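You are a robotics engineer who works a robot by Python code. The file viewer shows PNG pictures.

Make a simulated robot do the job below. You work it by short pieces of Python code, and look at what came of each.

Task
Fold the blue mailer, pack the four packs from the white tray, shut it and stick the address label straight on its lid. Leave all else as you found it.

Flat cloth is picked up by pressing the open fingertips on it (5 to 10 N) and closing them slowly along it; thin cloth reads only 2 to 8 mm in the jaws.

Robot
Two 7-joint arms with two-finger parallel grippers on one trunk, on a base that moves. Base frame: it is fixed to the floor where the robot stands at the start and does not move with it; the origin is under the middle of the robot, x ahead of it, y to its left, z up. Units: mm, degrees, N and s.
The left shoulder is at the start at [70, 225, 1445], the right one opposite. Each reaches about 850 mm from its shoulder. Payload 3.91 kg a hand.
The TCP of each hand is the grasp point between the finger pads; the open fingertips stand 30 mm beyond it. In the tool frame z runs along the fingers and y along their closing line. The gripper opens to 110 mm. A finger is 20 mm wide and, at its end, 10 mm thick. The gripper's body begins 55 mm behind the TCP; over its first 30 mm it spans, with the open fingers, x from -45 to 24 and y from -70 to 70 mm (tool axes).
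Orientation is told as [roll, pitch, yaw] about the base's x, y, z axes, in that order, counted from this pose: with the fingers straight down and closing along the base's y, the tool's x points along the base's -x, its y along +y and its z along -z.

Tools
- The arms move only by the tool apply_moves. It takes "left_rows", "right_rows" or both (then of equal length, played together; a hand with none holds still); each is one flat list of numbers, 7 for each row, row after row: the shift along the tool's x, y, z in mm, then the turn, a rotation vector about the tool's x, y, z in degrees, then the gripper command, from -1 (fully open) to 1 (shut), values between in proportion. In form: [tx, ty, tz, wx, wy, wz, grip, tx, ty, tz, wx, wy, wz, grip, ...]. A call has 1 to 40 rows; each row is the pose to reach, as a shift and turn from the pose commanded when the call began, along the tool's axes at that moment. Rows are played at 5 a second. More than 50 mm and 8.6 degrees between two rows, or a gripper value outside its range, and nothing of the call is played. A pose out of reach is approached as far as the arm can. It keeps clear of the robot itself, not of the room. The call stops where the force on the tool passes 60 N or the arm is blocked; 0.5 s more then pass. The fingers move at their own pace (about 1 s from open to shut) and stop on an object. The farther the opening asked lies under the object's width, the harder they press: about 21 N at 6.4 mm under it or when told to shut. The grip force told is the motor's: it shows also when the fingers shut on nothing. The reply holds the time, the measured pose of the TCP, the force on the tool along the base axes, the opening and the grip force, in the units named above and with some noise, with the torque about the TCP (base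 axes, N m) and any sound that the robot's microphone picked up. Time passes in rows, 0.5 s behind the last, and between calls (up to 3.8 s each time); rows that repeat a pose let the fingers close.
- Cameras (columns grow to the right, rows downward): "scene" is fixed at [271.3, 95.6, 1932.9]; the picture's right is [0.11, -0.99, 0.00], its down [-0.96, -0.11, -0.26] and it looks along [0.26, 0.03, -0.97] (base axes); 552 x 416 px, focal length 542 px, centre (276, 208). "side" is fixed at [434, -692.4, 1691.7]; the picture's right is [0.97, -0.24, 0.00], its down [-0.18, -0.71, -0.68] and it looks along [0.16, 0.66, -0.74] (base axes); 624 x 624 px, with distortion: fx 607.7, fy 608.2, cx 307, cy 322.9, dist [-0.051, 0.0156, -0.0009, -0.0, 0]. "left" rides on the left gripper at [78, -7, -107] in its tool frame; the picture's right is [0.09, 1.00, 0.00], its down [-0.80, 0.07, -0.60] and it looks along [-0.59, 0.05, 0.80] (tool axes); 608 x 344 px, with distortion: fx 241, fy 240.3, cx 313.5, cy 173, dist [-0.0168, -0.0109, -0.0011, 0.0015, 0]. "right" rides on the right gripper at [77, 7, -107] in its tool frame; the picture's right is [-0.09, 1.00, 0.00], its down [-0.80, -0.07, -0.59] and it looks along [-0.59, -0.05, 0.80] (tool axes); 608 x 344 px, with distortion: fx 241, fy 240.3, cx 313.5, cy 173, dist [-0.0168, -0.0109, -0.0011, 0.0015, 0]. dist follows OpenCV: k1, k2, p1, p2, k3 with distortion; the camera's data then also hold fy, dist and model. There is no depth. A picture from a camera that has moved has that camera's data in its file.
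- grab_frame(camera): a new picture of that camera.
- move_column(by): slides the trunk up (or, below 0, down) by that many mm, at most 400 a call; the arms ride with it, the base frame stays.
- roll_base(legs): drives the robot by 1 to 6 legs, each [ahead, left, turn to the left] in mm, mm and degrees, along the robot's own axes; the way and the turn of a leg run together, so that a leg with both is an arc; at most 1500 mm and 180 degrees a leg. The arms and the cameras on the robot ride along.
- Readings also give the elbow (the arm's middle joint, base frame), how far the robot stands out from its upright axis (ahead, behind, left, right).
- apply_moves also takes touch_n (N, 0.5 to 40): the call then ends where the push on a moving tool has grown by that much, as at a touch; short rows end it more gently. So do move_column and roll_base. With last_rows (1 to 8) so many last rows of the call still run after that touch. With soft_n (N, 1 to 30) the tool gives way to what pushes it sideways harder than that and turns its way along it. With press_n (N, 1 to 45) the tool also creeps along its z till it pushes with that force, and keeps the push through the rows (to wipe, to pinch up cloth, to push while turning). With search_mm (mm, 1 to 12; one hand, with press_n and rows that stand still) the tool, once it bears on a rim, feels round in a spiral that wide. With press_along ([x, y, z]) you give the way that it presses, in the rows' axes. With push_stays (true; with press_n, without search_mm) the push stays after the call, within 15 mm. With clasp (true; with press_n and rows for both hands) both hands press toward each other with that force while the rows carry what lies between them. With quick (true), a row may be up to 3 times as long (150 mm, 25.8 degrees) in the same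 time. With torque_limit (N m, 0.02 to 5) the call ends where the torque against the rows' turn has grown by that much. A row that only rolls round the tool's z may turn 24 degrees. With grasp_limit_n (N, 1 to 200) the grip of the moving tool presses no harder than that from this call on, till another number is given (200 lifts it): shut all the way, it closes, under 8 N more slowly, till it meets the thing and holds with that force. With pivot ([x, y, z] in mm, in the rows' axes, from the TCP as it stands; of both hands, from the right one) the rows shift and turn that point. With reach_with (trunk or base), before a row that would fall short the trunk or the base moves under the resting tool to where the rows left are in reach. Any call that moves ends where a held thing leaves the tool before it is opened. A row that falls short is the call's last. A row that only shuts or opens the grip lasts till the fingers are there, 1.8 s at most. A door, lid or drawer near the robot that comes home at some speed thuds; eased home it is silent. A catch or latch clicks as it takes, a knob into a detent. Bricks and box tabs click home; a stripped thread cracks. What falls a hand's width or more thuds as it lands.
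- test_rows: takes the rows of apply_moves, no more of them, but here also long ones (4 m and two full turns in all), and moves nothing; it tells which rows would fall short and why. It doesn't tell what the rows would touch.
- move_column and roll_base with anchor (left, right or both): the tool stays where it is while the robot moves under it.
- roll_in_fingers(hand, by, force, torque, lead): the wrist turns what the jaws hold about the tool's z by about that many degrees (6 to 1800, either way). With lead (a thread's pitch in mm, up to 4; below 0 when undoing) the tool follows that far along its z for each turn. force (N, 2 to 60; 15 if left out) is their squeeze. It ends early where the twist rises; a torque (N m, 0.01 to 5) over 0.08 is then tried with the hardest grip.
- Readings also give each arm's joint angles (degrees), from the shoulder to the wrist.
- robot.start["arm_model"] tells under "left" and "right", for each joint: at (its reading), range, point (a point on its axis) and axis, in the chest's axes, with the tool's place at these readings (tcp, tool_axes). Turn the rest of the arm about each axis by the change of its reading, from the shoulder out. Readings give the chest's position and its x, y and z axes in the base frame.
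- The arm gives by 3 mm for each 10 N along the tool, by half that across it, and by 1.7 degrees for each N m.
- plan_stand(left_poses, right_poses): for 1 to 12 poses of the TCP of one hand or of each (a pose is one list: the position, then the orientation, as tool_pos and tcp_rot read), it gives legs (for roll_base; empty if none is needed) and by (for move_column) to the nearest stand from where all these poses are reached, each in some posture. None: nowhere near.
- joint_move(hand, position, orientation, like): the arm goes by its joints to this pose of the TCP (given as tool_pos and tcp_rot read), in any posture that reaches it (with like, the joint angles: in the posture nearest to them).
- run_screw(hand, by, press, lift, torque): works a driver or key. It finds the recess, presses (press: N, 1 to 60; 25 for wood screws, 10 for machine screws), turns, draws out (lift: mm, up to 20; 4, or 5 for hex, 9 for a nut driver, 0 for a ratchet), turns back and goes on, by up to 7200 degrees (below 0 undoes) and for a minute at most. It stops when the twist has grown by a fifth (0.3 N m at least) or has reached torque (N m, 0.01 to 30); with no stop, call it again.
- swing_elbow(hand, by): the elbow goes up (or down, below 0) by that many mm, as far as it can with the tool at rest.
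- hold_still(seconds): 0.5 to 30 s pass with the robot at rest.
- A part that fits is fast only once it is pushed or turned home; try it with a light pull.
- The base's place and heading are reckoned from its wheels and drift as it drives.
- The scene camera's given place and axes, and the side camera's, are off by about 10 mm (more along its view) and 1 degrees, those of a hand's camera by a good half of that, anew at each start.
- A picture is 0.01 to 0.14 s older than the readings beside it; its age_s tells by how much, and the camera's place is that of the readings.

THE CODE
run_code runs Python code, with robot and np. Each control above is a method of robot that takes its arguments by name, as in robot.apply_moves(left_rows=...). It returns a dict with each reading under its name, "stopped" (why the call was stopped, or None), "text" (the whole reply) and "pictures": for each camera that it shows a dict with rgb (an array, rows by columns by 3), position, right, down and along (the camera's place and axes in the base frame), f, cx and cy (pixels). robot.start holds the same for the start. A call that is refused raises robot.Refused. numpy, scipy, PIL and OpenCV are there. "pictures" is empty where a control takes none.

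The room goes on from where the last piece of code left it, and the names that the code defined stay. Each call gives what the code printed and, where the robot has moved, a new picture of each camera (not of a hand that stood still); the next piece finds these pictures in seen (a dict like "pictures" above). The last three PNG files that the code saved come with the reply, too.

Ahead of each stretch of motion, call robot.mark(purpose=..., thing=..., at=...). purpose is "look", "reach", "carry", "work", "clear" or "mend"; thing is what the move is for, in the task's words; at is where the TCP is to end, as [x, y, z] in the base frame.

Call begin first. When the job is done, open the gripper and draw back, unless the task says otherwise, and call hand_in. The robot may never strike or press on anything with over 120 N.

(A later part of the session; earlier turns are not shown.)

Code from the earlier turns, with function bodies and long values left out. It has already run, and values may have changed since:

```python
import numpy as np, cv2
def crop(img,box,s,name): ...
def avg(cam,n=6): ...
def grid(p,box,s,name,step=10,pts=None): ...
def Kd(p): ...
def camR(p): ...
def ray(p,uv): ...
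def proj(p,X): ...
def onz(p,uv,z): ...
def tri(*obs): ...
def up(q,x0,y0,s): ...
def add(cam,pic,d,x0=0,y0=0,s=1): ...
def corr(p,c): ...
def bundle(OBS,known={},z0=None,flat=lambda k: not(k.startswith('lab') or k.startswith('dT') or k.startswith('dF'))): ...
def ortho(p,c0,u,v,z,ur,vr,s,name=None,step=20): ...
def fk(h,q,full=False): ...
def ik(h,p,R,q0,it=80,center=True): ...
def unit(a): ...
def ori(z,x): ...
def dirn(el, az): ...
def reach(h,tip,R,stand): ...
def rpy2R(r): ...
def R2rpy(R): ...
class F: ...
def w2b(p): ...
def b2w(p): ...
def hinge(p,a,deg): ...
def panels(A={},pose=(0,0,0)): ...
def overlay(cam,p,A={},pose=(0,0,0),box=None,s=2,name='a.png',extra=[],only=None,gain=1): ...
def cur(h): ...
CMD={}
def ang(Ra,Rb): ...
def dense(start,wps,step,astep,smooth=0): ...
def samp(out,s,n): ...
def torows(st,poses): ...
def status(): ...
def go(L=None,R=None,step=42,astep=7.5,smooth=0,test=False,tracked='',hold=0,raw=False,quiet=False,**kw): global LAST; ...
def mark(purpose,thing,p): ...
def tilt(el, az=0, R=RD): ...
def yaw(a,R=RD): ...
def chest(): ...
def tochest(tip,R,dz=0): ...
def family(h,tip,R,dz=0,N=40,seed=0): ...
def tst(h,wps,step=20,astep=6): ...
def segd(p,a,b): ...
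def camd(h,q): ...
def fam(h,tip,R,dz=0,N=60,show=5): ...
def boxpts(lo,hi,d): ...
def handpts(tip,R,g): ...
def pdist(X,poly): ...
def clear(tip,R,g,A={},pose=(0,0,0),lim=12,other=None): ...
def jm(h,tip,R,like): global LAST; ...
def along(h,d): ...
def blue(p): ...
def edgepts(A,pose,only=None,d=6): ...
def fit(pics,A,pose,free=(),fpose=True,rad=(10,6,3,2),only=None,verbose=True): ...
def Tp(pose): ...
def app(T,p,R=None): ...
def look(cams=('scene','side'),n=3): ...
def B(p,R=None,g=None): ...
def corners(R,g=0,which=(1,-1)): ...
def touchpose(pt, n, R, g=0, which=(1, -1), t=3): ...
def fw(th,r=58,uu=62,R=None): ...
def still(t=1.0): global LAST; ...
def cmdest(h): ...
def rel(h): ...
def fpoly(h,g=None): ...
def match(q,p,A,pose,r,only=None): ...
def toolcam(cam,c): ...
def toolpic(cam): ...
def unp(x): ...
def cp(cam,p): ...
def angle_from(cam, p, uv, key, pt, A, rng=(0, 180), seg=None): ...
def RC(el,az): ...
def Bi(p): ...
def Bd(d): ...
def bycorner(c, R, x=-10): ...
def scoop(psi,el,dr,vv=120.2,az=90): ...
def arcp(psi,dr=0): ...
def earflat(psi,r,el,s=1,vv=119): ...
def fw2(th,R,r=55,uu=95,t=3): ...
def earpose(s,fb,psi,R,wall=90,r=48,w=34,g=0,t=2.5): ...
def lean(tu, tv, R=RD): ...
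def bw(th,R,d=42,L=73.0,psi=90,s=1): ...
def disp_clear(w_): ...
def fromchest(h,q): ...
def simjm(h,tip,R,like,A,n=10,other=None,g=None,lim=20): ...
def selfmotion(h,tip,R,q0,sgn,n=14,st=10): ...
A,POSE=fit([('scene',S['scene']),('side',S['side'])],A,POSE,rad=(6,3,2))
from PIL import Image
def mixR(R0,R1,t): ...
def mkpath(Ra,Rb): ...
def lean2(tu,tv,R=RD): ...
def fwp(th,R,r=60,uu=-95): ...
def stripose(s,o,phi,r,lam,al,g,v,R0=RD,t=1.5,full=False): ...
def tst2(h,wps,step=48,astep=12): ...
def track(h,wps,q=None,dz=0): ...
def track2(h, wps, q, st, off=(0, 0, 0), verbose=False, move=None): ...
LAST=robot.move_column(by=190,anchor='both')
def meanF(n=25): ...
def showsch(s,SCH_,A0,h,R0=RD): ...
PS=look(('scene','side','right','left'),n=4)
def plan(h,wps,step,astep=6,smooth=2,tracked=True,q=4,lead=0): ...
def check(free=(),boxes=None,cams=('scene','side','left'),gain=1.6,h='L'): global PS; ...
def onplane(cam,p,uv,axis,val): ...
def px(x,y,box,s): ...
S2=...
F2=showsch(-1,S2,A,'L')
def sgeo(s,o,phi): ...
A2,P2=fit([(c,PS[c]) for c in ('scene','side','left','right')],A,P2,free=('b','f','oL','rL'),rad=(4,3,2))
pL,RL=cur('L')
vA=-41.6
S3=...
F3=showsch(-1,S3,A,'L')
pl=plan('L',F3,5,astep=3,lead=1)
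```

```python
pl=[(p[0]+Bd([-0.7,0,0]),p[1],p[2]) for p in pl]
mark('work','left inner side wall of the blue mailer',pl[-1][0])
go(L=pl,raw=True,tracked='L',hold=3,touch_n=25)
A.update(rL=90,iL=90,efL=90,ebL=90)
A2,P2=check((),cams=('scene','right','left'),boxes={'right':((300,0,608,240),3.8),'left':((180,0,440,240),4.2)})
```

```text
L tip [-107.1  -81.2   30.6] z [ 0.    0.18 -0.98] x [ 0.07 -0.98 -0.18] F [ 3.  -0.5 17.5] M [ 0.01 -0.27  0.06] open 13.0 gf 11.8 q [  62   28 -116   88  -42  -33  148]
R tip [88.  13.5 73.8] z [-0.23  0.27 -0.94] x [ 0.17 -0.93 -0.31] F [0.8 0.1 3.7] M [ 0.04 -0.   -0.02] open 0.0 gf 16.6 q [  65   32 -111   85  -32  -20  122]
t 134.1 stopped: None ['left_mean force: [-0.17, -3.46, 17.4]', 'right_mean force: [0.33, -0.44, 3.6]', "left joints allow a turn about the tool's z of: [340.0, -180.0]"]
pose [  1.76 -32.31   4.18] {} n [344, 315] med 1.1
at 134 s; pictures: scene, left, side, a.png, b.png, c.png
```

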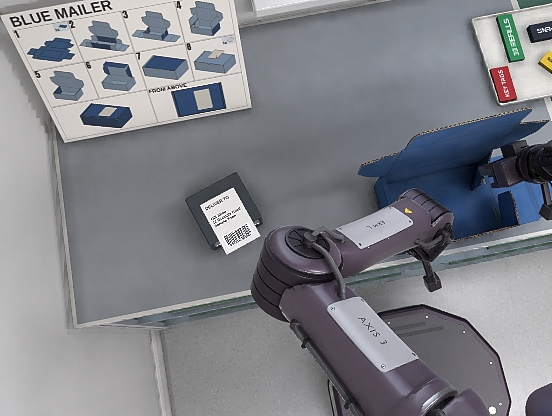

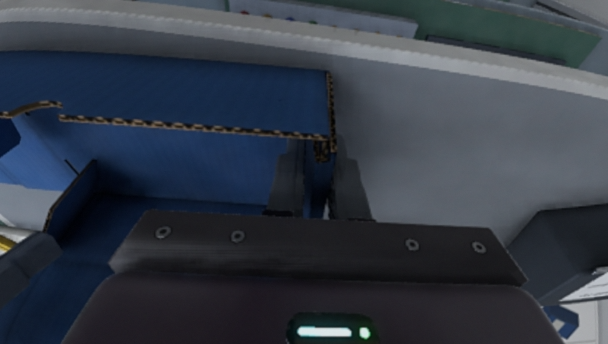

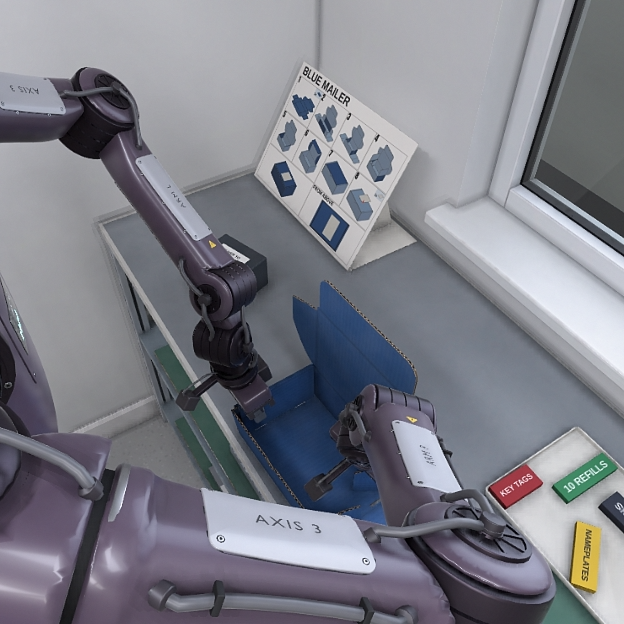

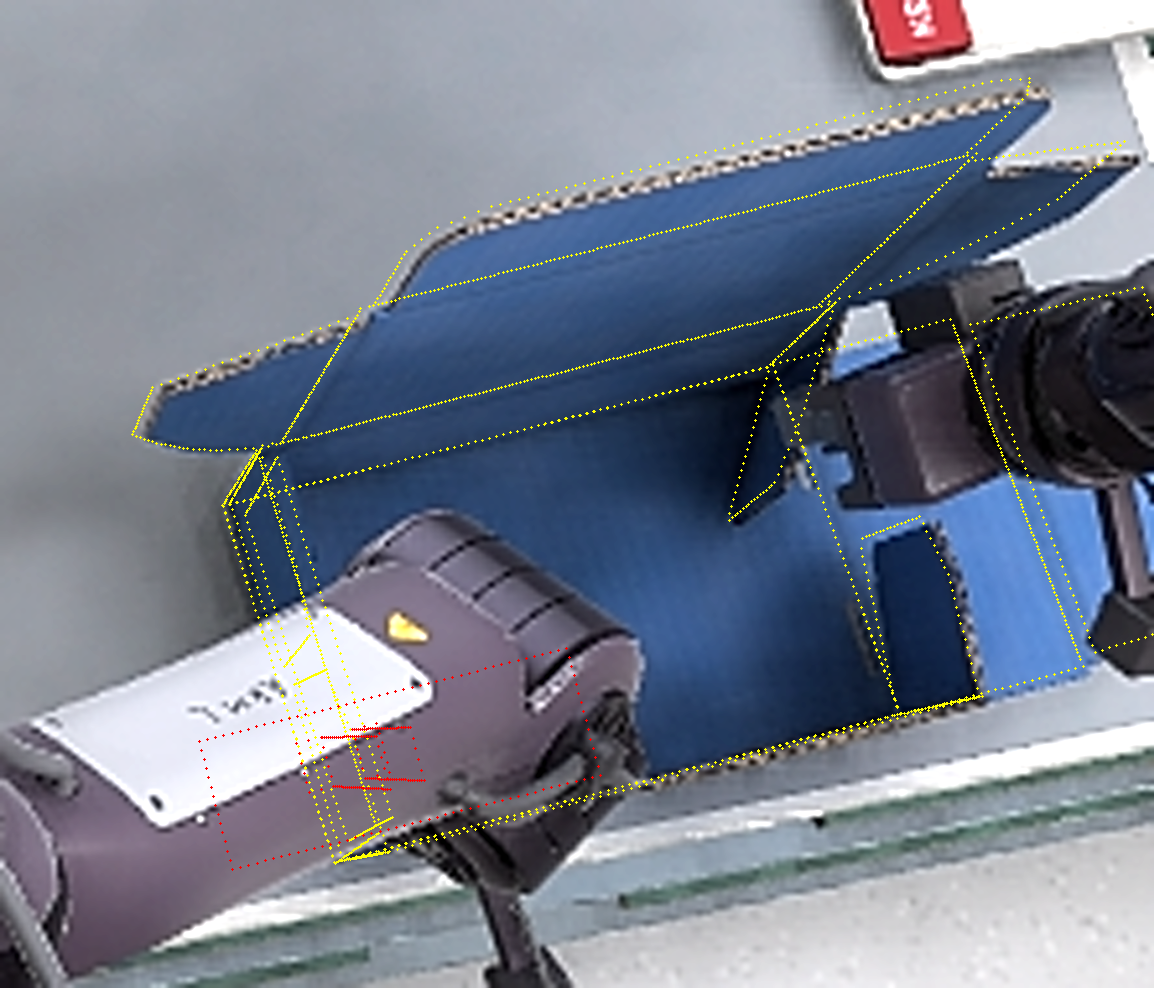

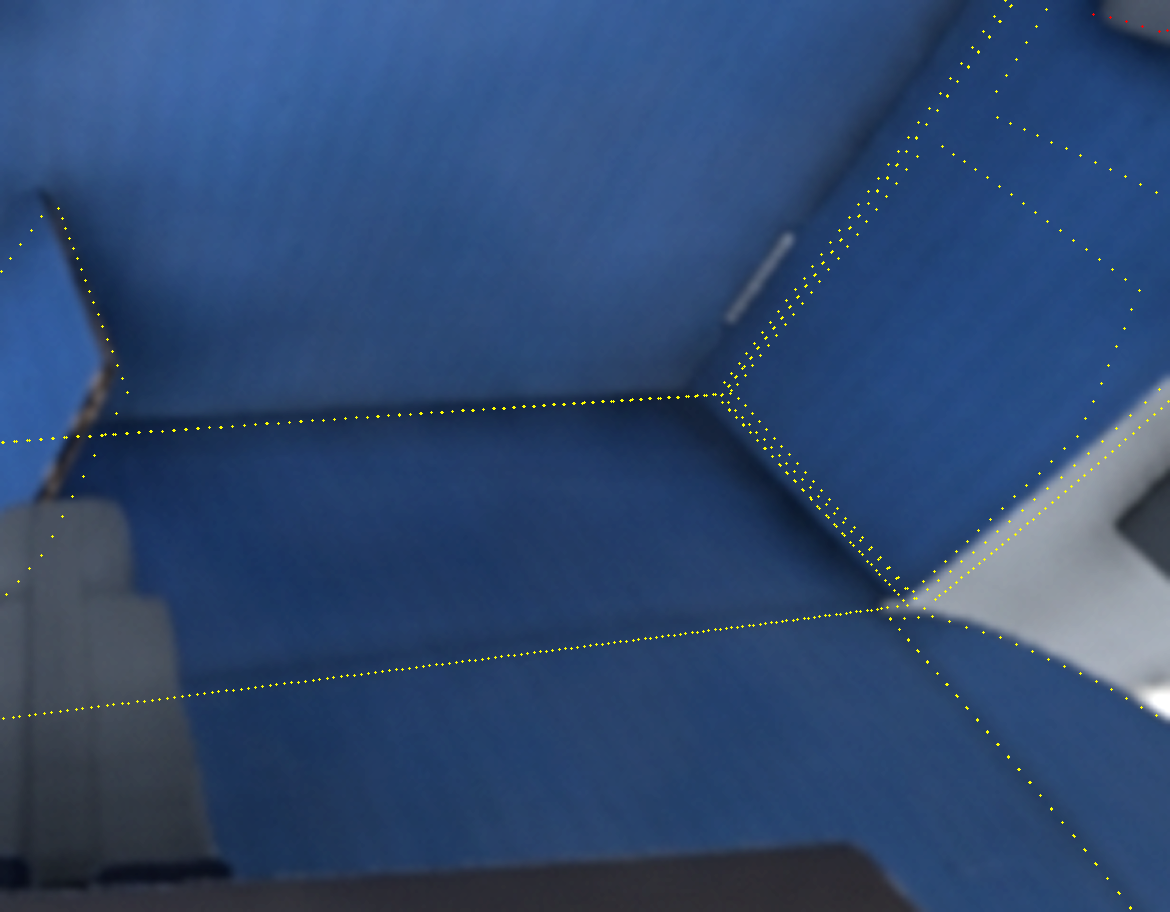

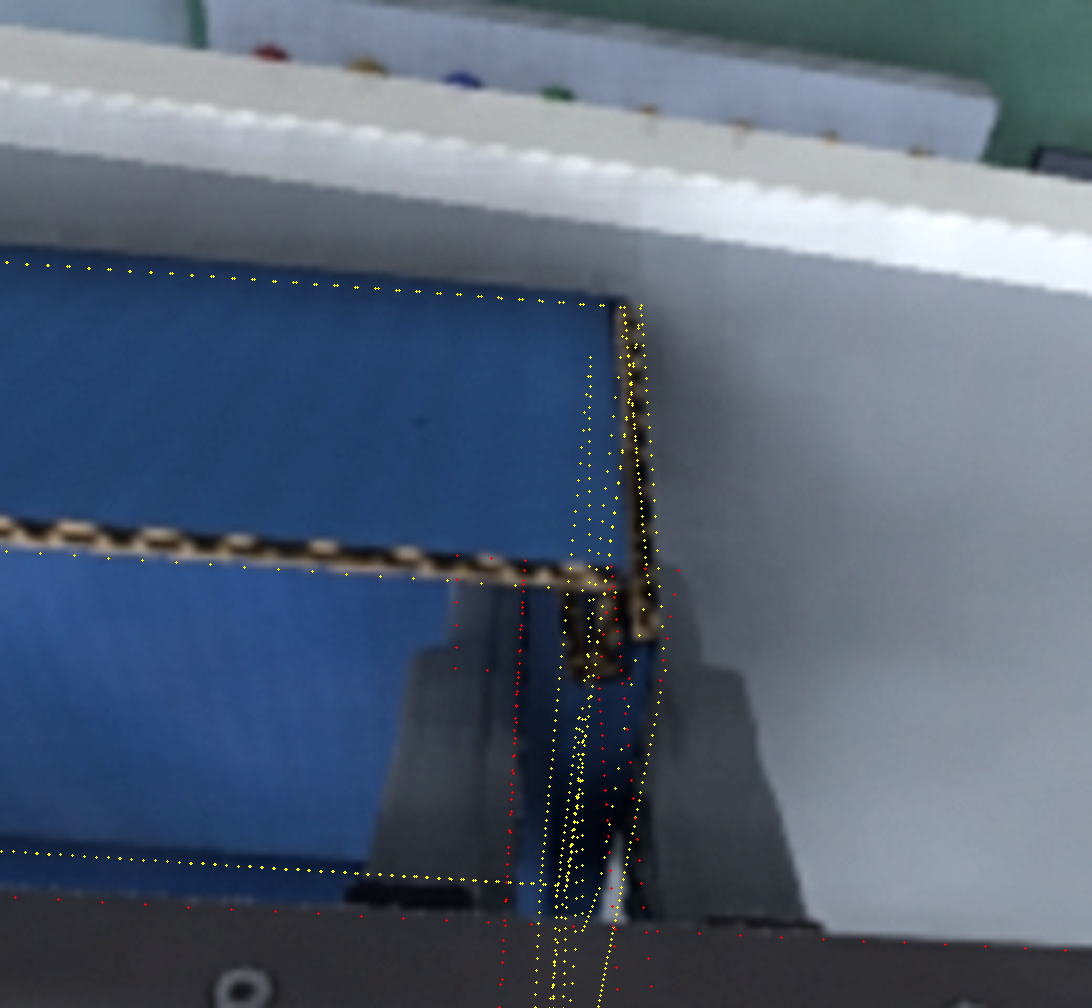

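```python
c=CMD['L']
go(L=[(c[0]+[0,0,2],c[1],0),(c[0]+[0,0,4],c[1],0)],raw=True,tracked='L',hold=4)
print(LAST['text'])
```

```text
L tip [-111.   -82.5   30.3] z [-0.01  0.18 -0.98] x [ 0.06 -0.98 -0.18] F [ 2.7 -0.7  5.7] M [ 0.15  0.01 -0.01] open 8.8 gf 20.7 q [  62   28 -116   88  -44  -33  148]
R tip [86.3 13.7 75. ] z [-0.23  0.27 -0.94] x [ 0.17 -0.94 -0.31] F [ 0.1 -1.   3.4] M [-0.    0.03  0.03] open 0.0 gf 15.9 q [  66   32 -111   85  -32  -20  122]
t 135.4 stopped: None ['left_mean force: [1.1, -2.93, 5.85]', 'right_mean force: [-0.48, -0.12, 3.53]', "left joints allow a turn about the tool's z of: [340.0, -180.0]"]
time: 135.4
left_tool_pos: [486.2, -119.1, 862.1]
left_tcp_rot: [0.1, -10.4, 19.8]
left_force: [0.1, -2.8, 5.7]
left_mean force: [1.1, -2.93, 5.85]
left_wrist_torque: [0.05, -0.14, -0.01]
left_opening: 8.8
left_grip_force: 20.7
left_joint angles: [61.5, 27.6, -115.8, 88.4, -43.5, -33.3, 148.4]
left_elbow: [340.2, 83.0, 1295.6]
right_tool_pos: [632.4, -289.0, 905.4]
right_tcp_rot: [10.0, -17.9, 26.6]
right_force: [-0.9, -0.4, 3.4]
right_mean force: [-0.48, -0.12, 3.53]
right_wrist_torque: [0.03, 0.01, 0.03]
right_opening: 0.0
right_grip_force: 15.9
right_joint angles: [65.5, 31.8, -111.3, 84.8, -32.3, -20.5, 122.4]
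right_elbow: [542.5, -604.4, 1317.1]
left joints allow a turn about the tool's z of: [340.0, -180.0]
trunk travel left (down, up): [-930.0, 10.0]
robot x, y, heading: [147.3, -335.2, 16.1]
stands out: [512.0, 265.0, 425.0, 446.0]
chest position: [148.0, -337.1, 1434.1]
chest axes: [[0.9593, 0.2824, -0.0032], [-0.2824, 0.9593, 0.0007], [0.0032, 0.0003, 1.0]]
at 135 s; pictures: scene, left, side
```

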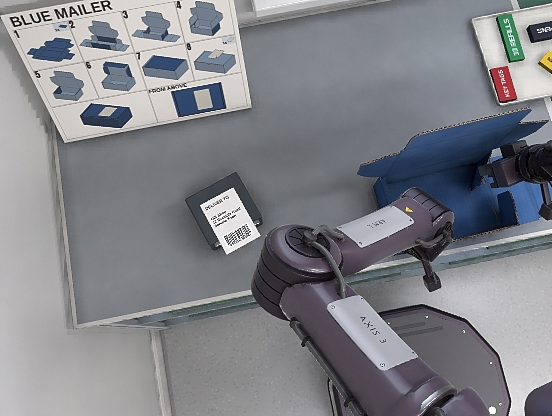

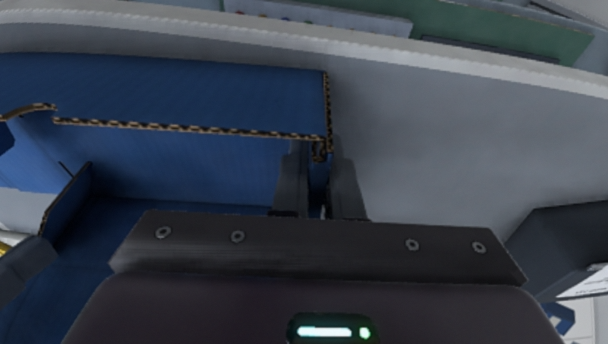

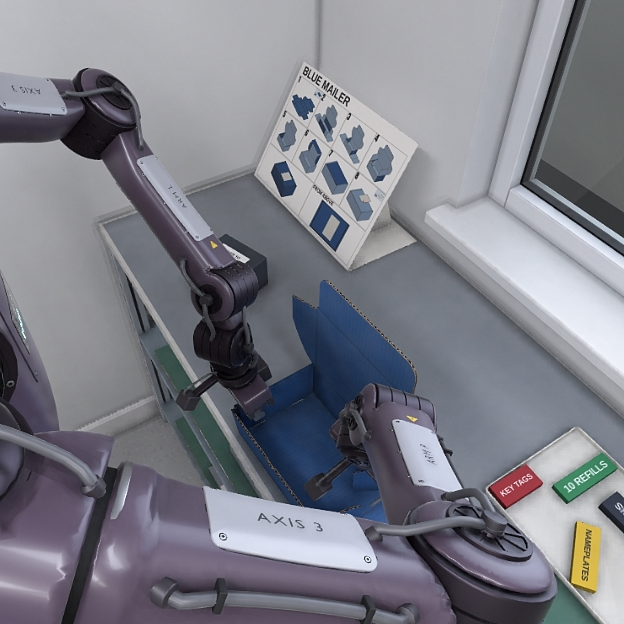

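```python
PS=look(('scene','side','left','right'),n=6)
def crop(cam,box,s,name,gain=1.5):
    im=PS[cam]['rgb'][box[1]:box[3],box[0]:box[2]]; im=cv2.resize(im,None,fx=s,fy=s,interpolation=cv2.INTER_CUBIC); im=np.clip(im.astype(float)*gain,0,255).astype(np.uint8)
    if name: Image.fromarray(im).save(name)
    return im
crop('right',(420,0,608,200),5.5,'a.png',2.0); crop('left',(260,50,400,230),6,'b.png',2.2); crop('side',(225,345,355,475),8,'c.png',1.8);
```

```text
at 135 s; pictures: a.png, b.png, c.png
```

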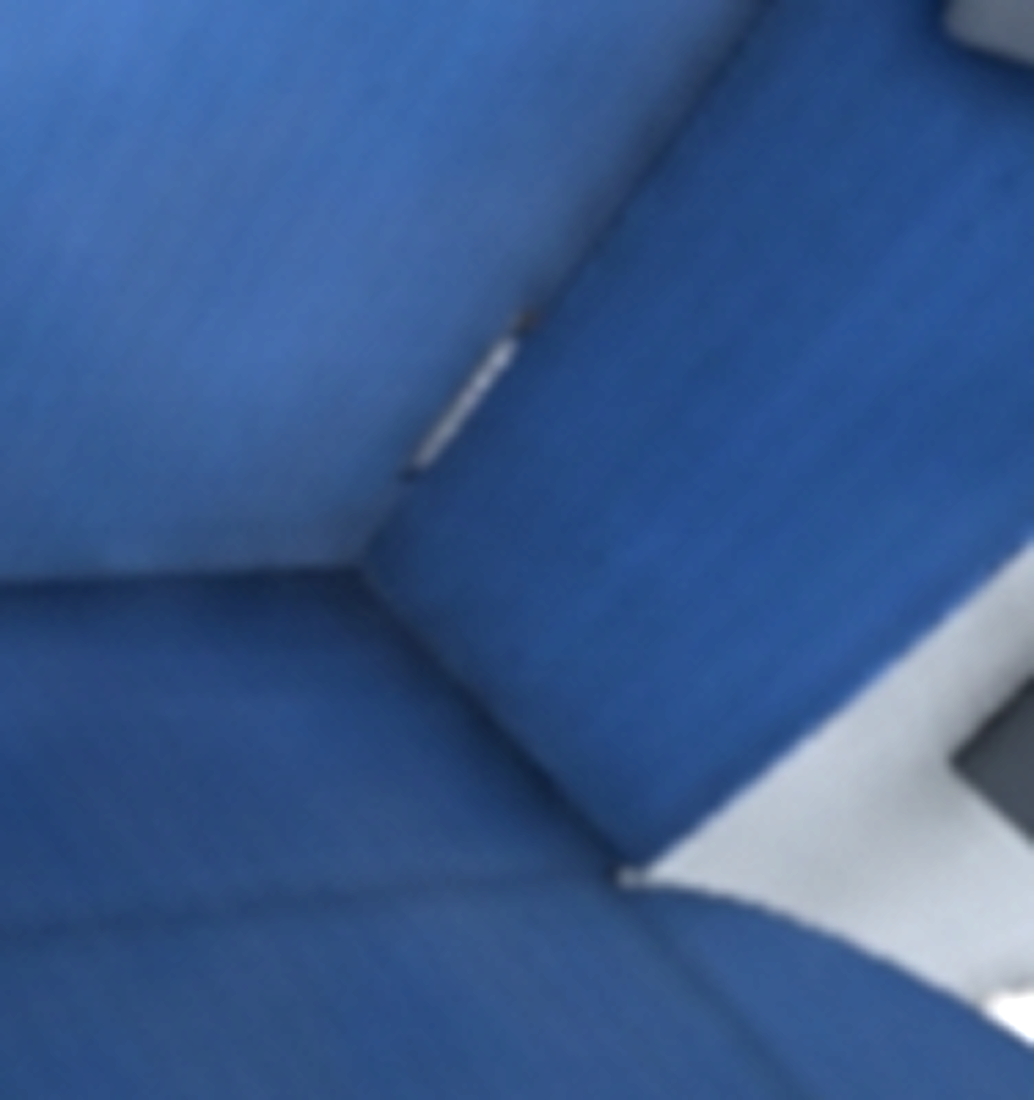

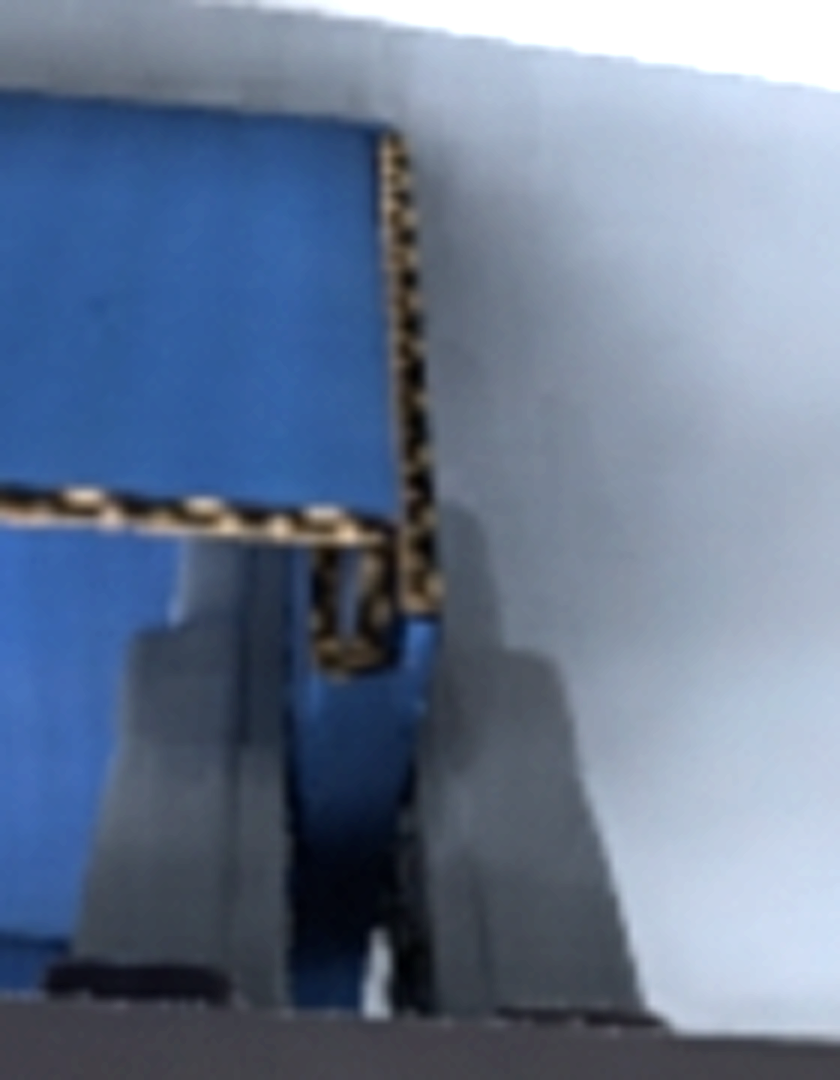

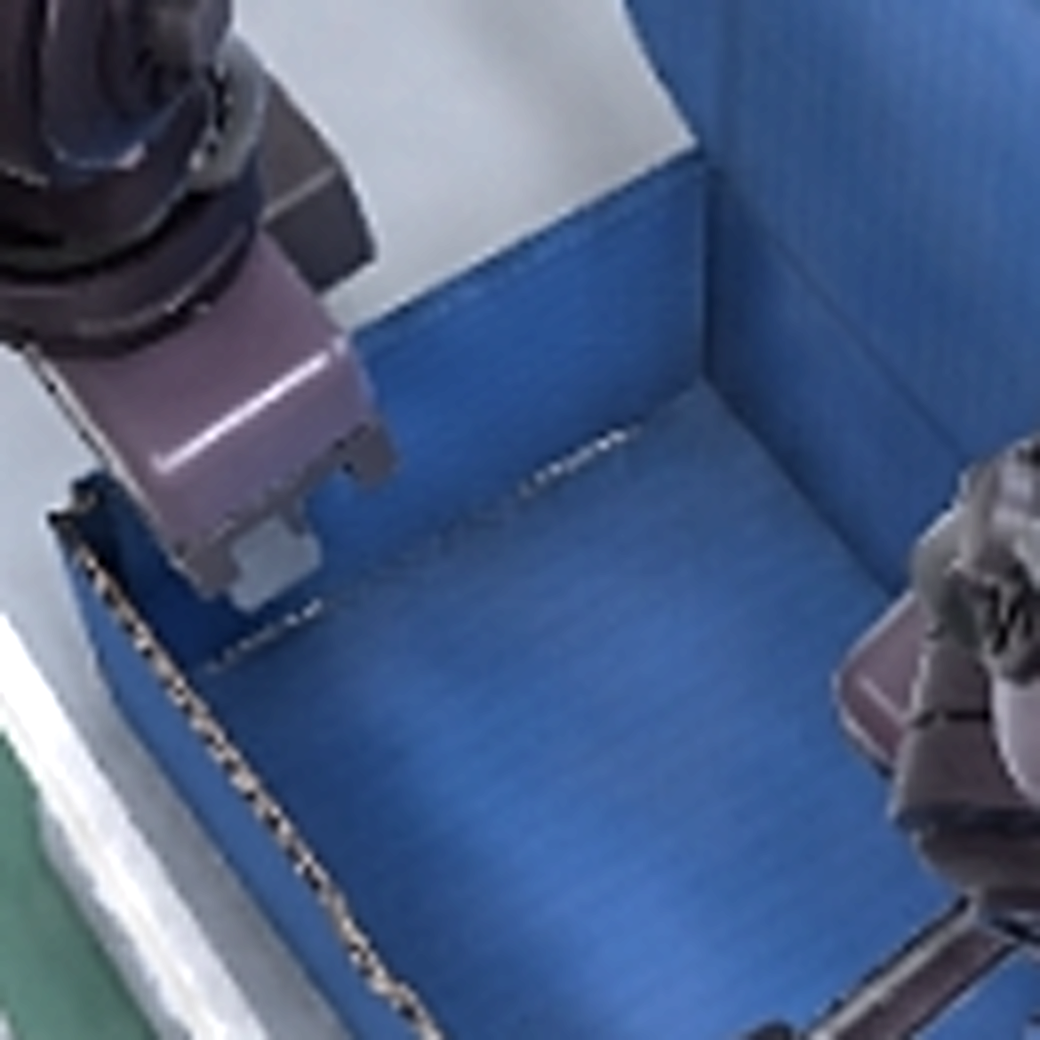

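```python
c=CMD['L']
go(L=[(c[0]+[0,0,-d],c[1],0) for d in (2.5,5,7.5,10)],raw=True,tracked='L',hold=2)
PS=look(('side','right'),n=4); crop('right',(420,0,608,200),5.5,'a.png',2.0); crop('side',(225,345,355,475),8,'c.png',1.8);
```

```text
L tip [-110.4  -81.7   28.8] z [-0.01  0.18 -0.98] x [ 0.06 -0.98 -0.18] F [-0.8 -1.7 29.3] M [-0.19  0.06 -0.02] open 8.8 gf 21.3 q [  61   27 -115   88  -44  -33  148]
R tip [86.6 13.1 74.8] z [-0.23  0.27 -0.94] x [ 0.18 -0.94 -0.31] F [0.3 0.7 4.6] M [ 0.05 -0.06 -0.03] open 0.0 gf 16.5 q [  65   32 -111   84  -32  -20  122]
t 136.8 stopped: None ['left_mean force: [-3.59, 0.65, 30.55]', 'right_mean force: [0.73, -0.62, 3.4]', "left joints allow a turn about the tool's z of: [340.0, -180.0]"]
at 138 s; pictures: scene, side, a.png, c.png
```

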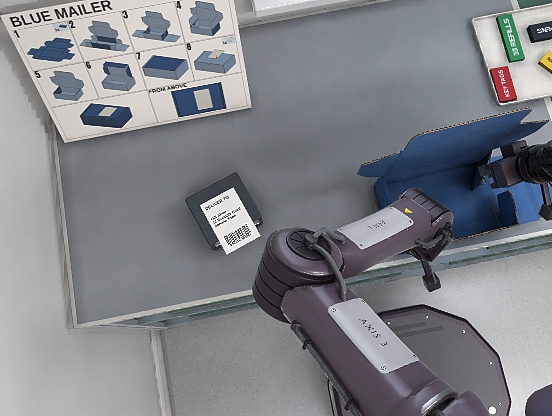

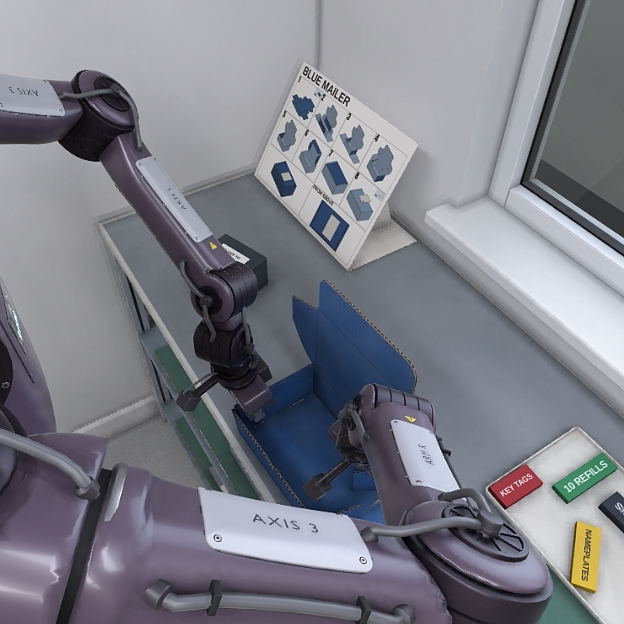

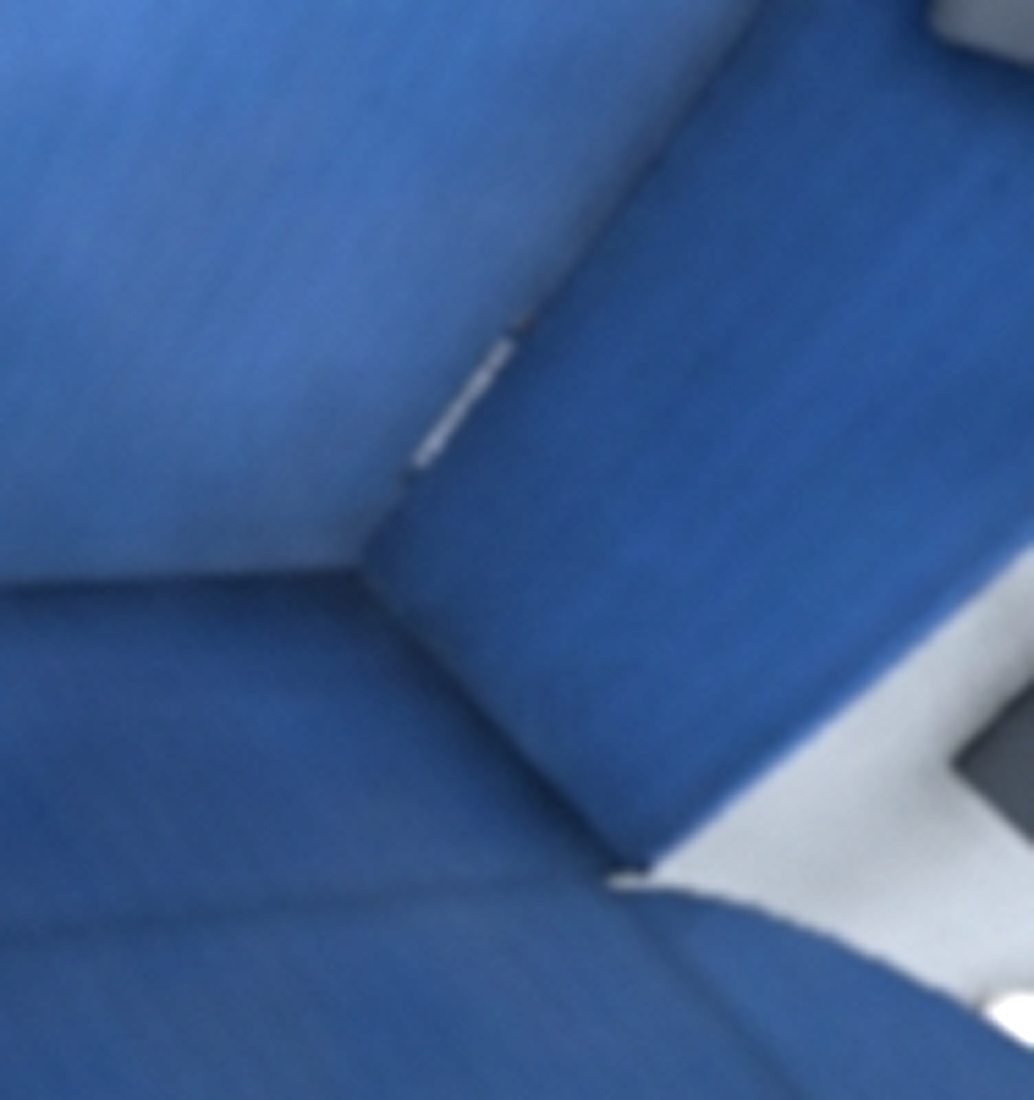

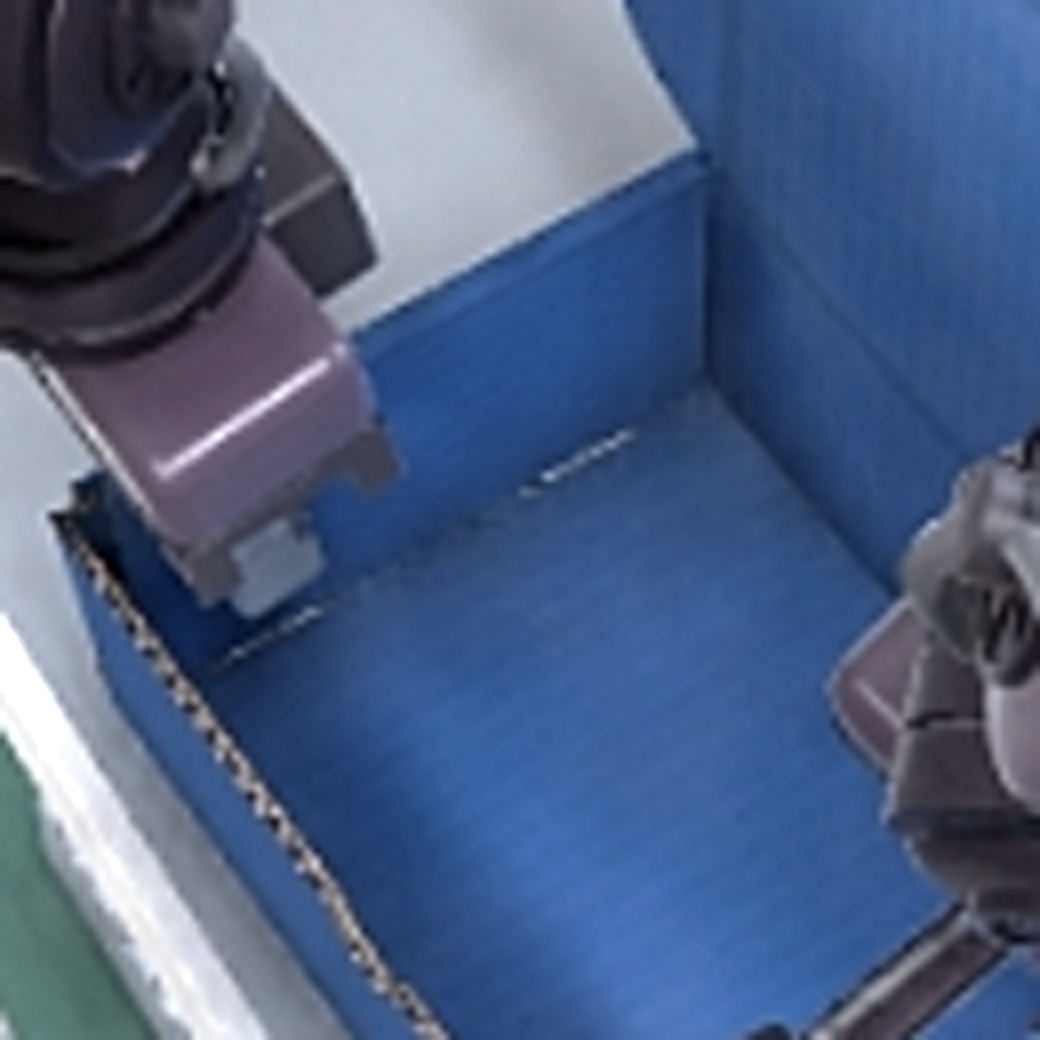

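```python
print(LAST['text'].split('\n')[-6:], [k for k in LAST if k not in ('text','pictures') and not k.startswith(('left_','right_'))])
still(0.5); status()
PS=look(('side','right','left'),n=8); crop('right',(470,30,560,120),11,'a.png',2.2); crop('left',(270,100,380,200),9,'b.png',2.2); crop('side',(240,380,330,440),12,'c.png',1.8);
```

```text
["left joints allow a turn about the tool's z of: [340.0, -180.0]", 'trunk travel left (down, up): [-930.0, 10.0]', 'robot x, y, heading: [147.3, -335.2, 16.1]', 'stands out: [511.0, 265.0, 424.0, 445.0]', 'chest position: [144.7, -338.8, 1434.2]', 'chest axes: [[0.9593, 0.2825, -0.0009], [-0.2825, 0.9593, 0.0006], [0.001, -0.0003, 1.0]]'] ['stopped', 'time', "left joints allow a turn about the tool's z of", 'trunk travel left (down, up)', 'robot x, y, heading', 'stands out', 'chest position', 'chest axes']
{'L': array([-1.09, -2.75, 27.67]), 'R': array([0.23, 0.44, 3.35])} []
L tip [-109.6  -82.5   28. ] z [-0.01  0.18 -0.98] x [ 0.06 -0.98 -0.18] F [-1.2 -2.7 27.6] M [-0.18  0.16  0.02] open 9.0 gf 20.6 q [  61   27 -116   87  -43  -33  148]
R tip [86.6 13.1 74.8] z [-0.22  0.26 -0.94] x [ 0.17 -0.94 -0.31] F [ 0.5 -0.   3.3] M [ 0.02 -0.02  0.01] open 0.0 gf 16.1 q [  65   32 -111   84  -32  -20  122]
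t 138.1 stopped: None ['left_mean force: [-2.94, 0.29, 27.67]', 'right_mean force: [0.49, -0.1, 3.35]']
at 138 s; pictures: scene, side, a.png, b.png, c.png
```

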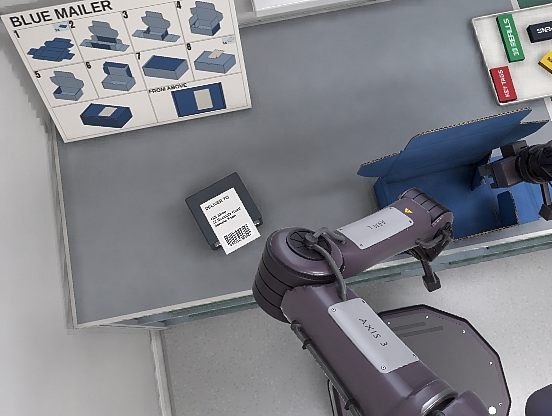

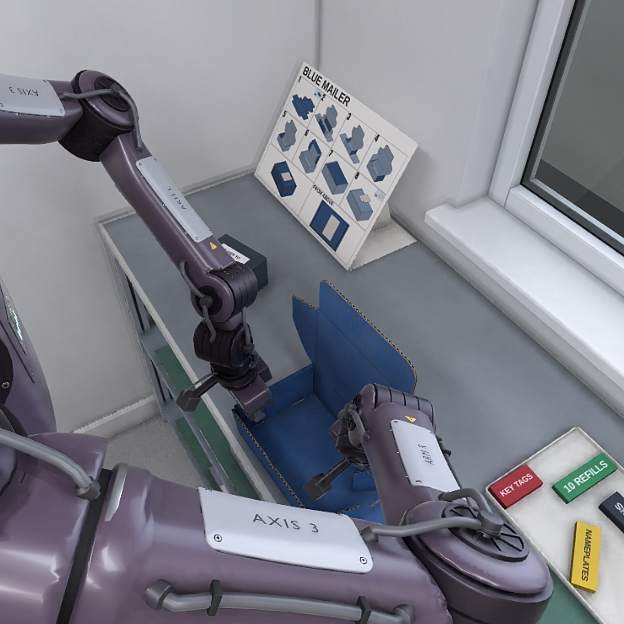

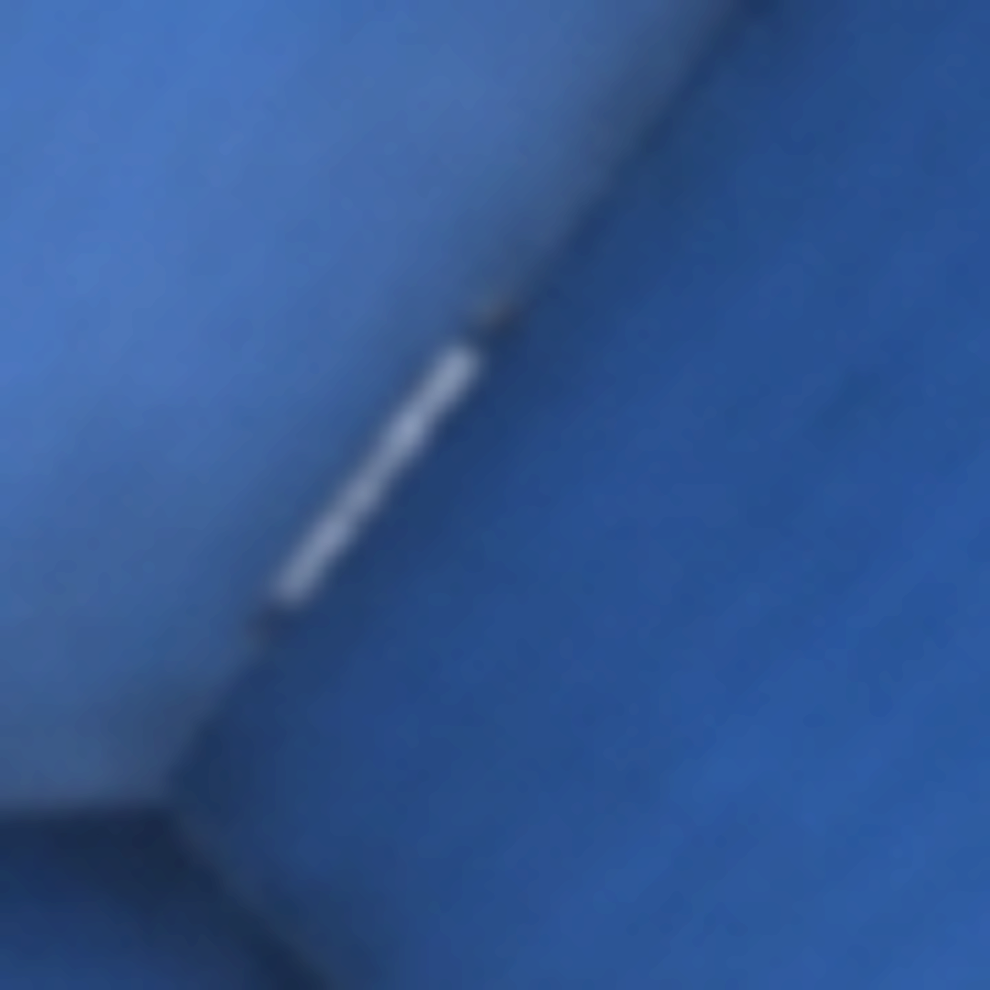

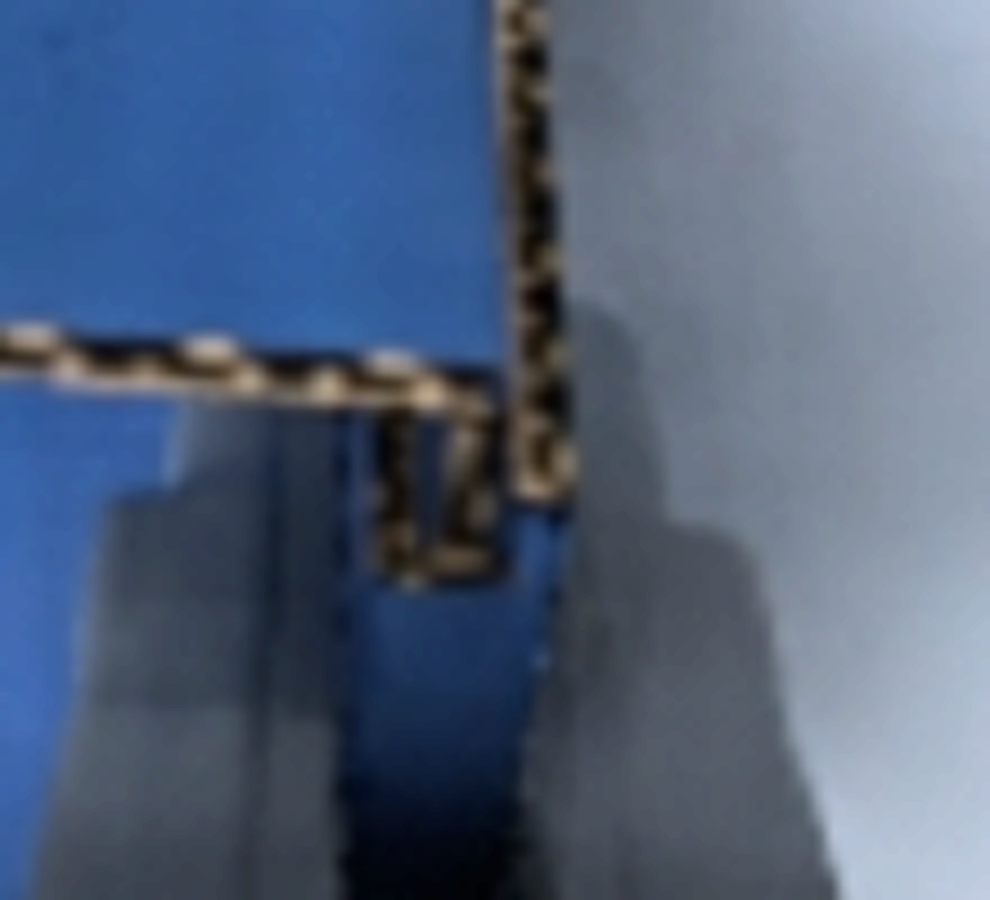

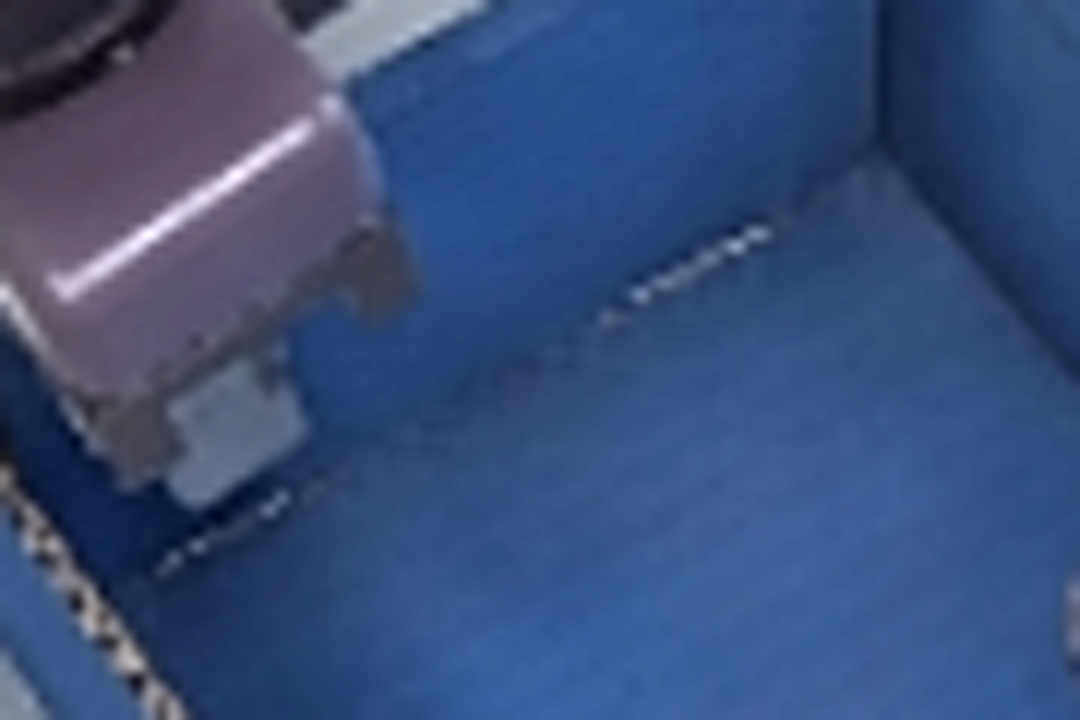

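```python
c=CMD['L']
go(L=[(c[0]+[0,0,-d],c[1],0) for d in (2,4,6)],raw=True,tracked='L',hold=5)
PS=look(('side','right','left'),n=8); crop('right',(470,30,560,120),11,'a.png',2.2); crop('left',(270,100,380,200),9,'b.png',2.2); crop('side',(240,380,330,440),12,'c.png',1.8);
```

```text
L tip [-110.   -81.    24.6] z [-0.01  0.19 -0.98] x [ 0.06 -0.98 -0.19] F [ 1.  -3.6 29. ] M [0.04 0.12 0.01] open 9.1 gf 20.6 q [  60   27 -116   87  -42  -33  147]
R tip [87.6 13.1 74.5] z [-0.22  0.26 -0.94] x [ 0.17 -0.94 -0.31] F [ 0.7 -0.2  3.1] M [ 0.   -0.02  0.  ] open 0.0 gf 16.5 q [  65   32 -111   84  -32  -20  122]
t 139.8 stopped: None ['left_mean force: [-3.06, -0.77, 28.82]', 'right_mean force: [0.2, -0.08, 3.1]', "left joints allow a turn about the tool's z of: [340.0, -180.0]", 'heard: click, click']
at 140 s; pictures: scene, left, side, a.png, b.png, c.png
```

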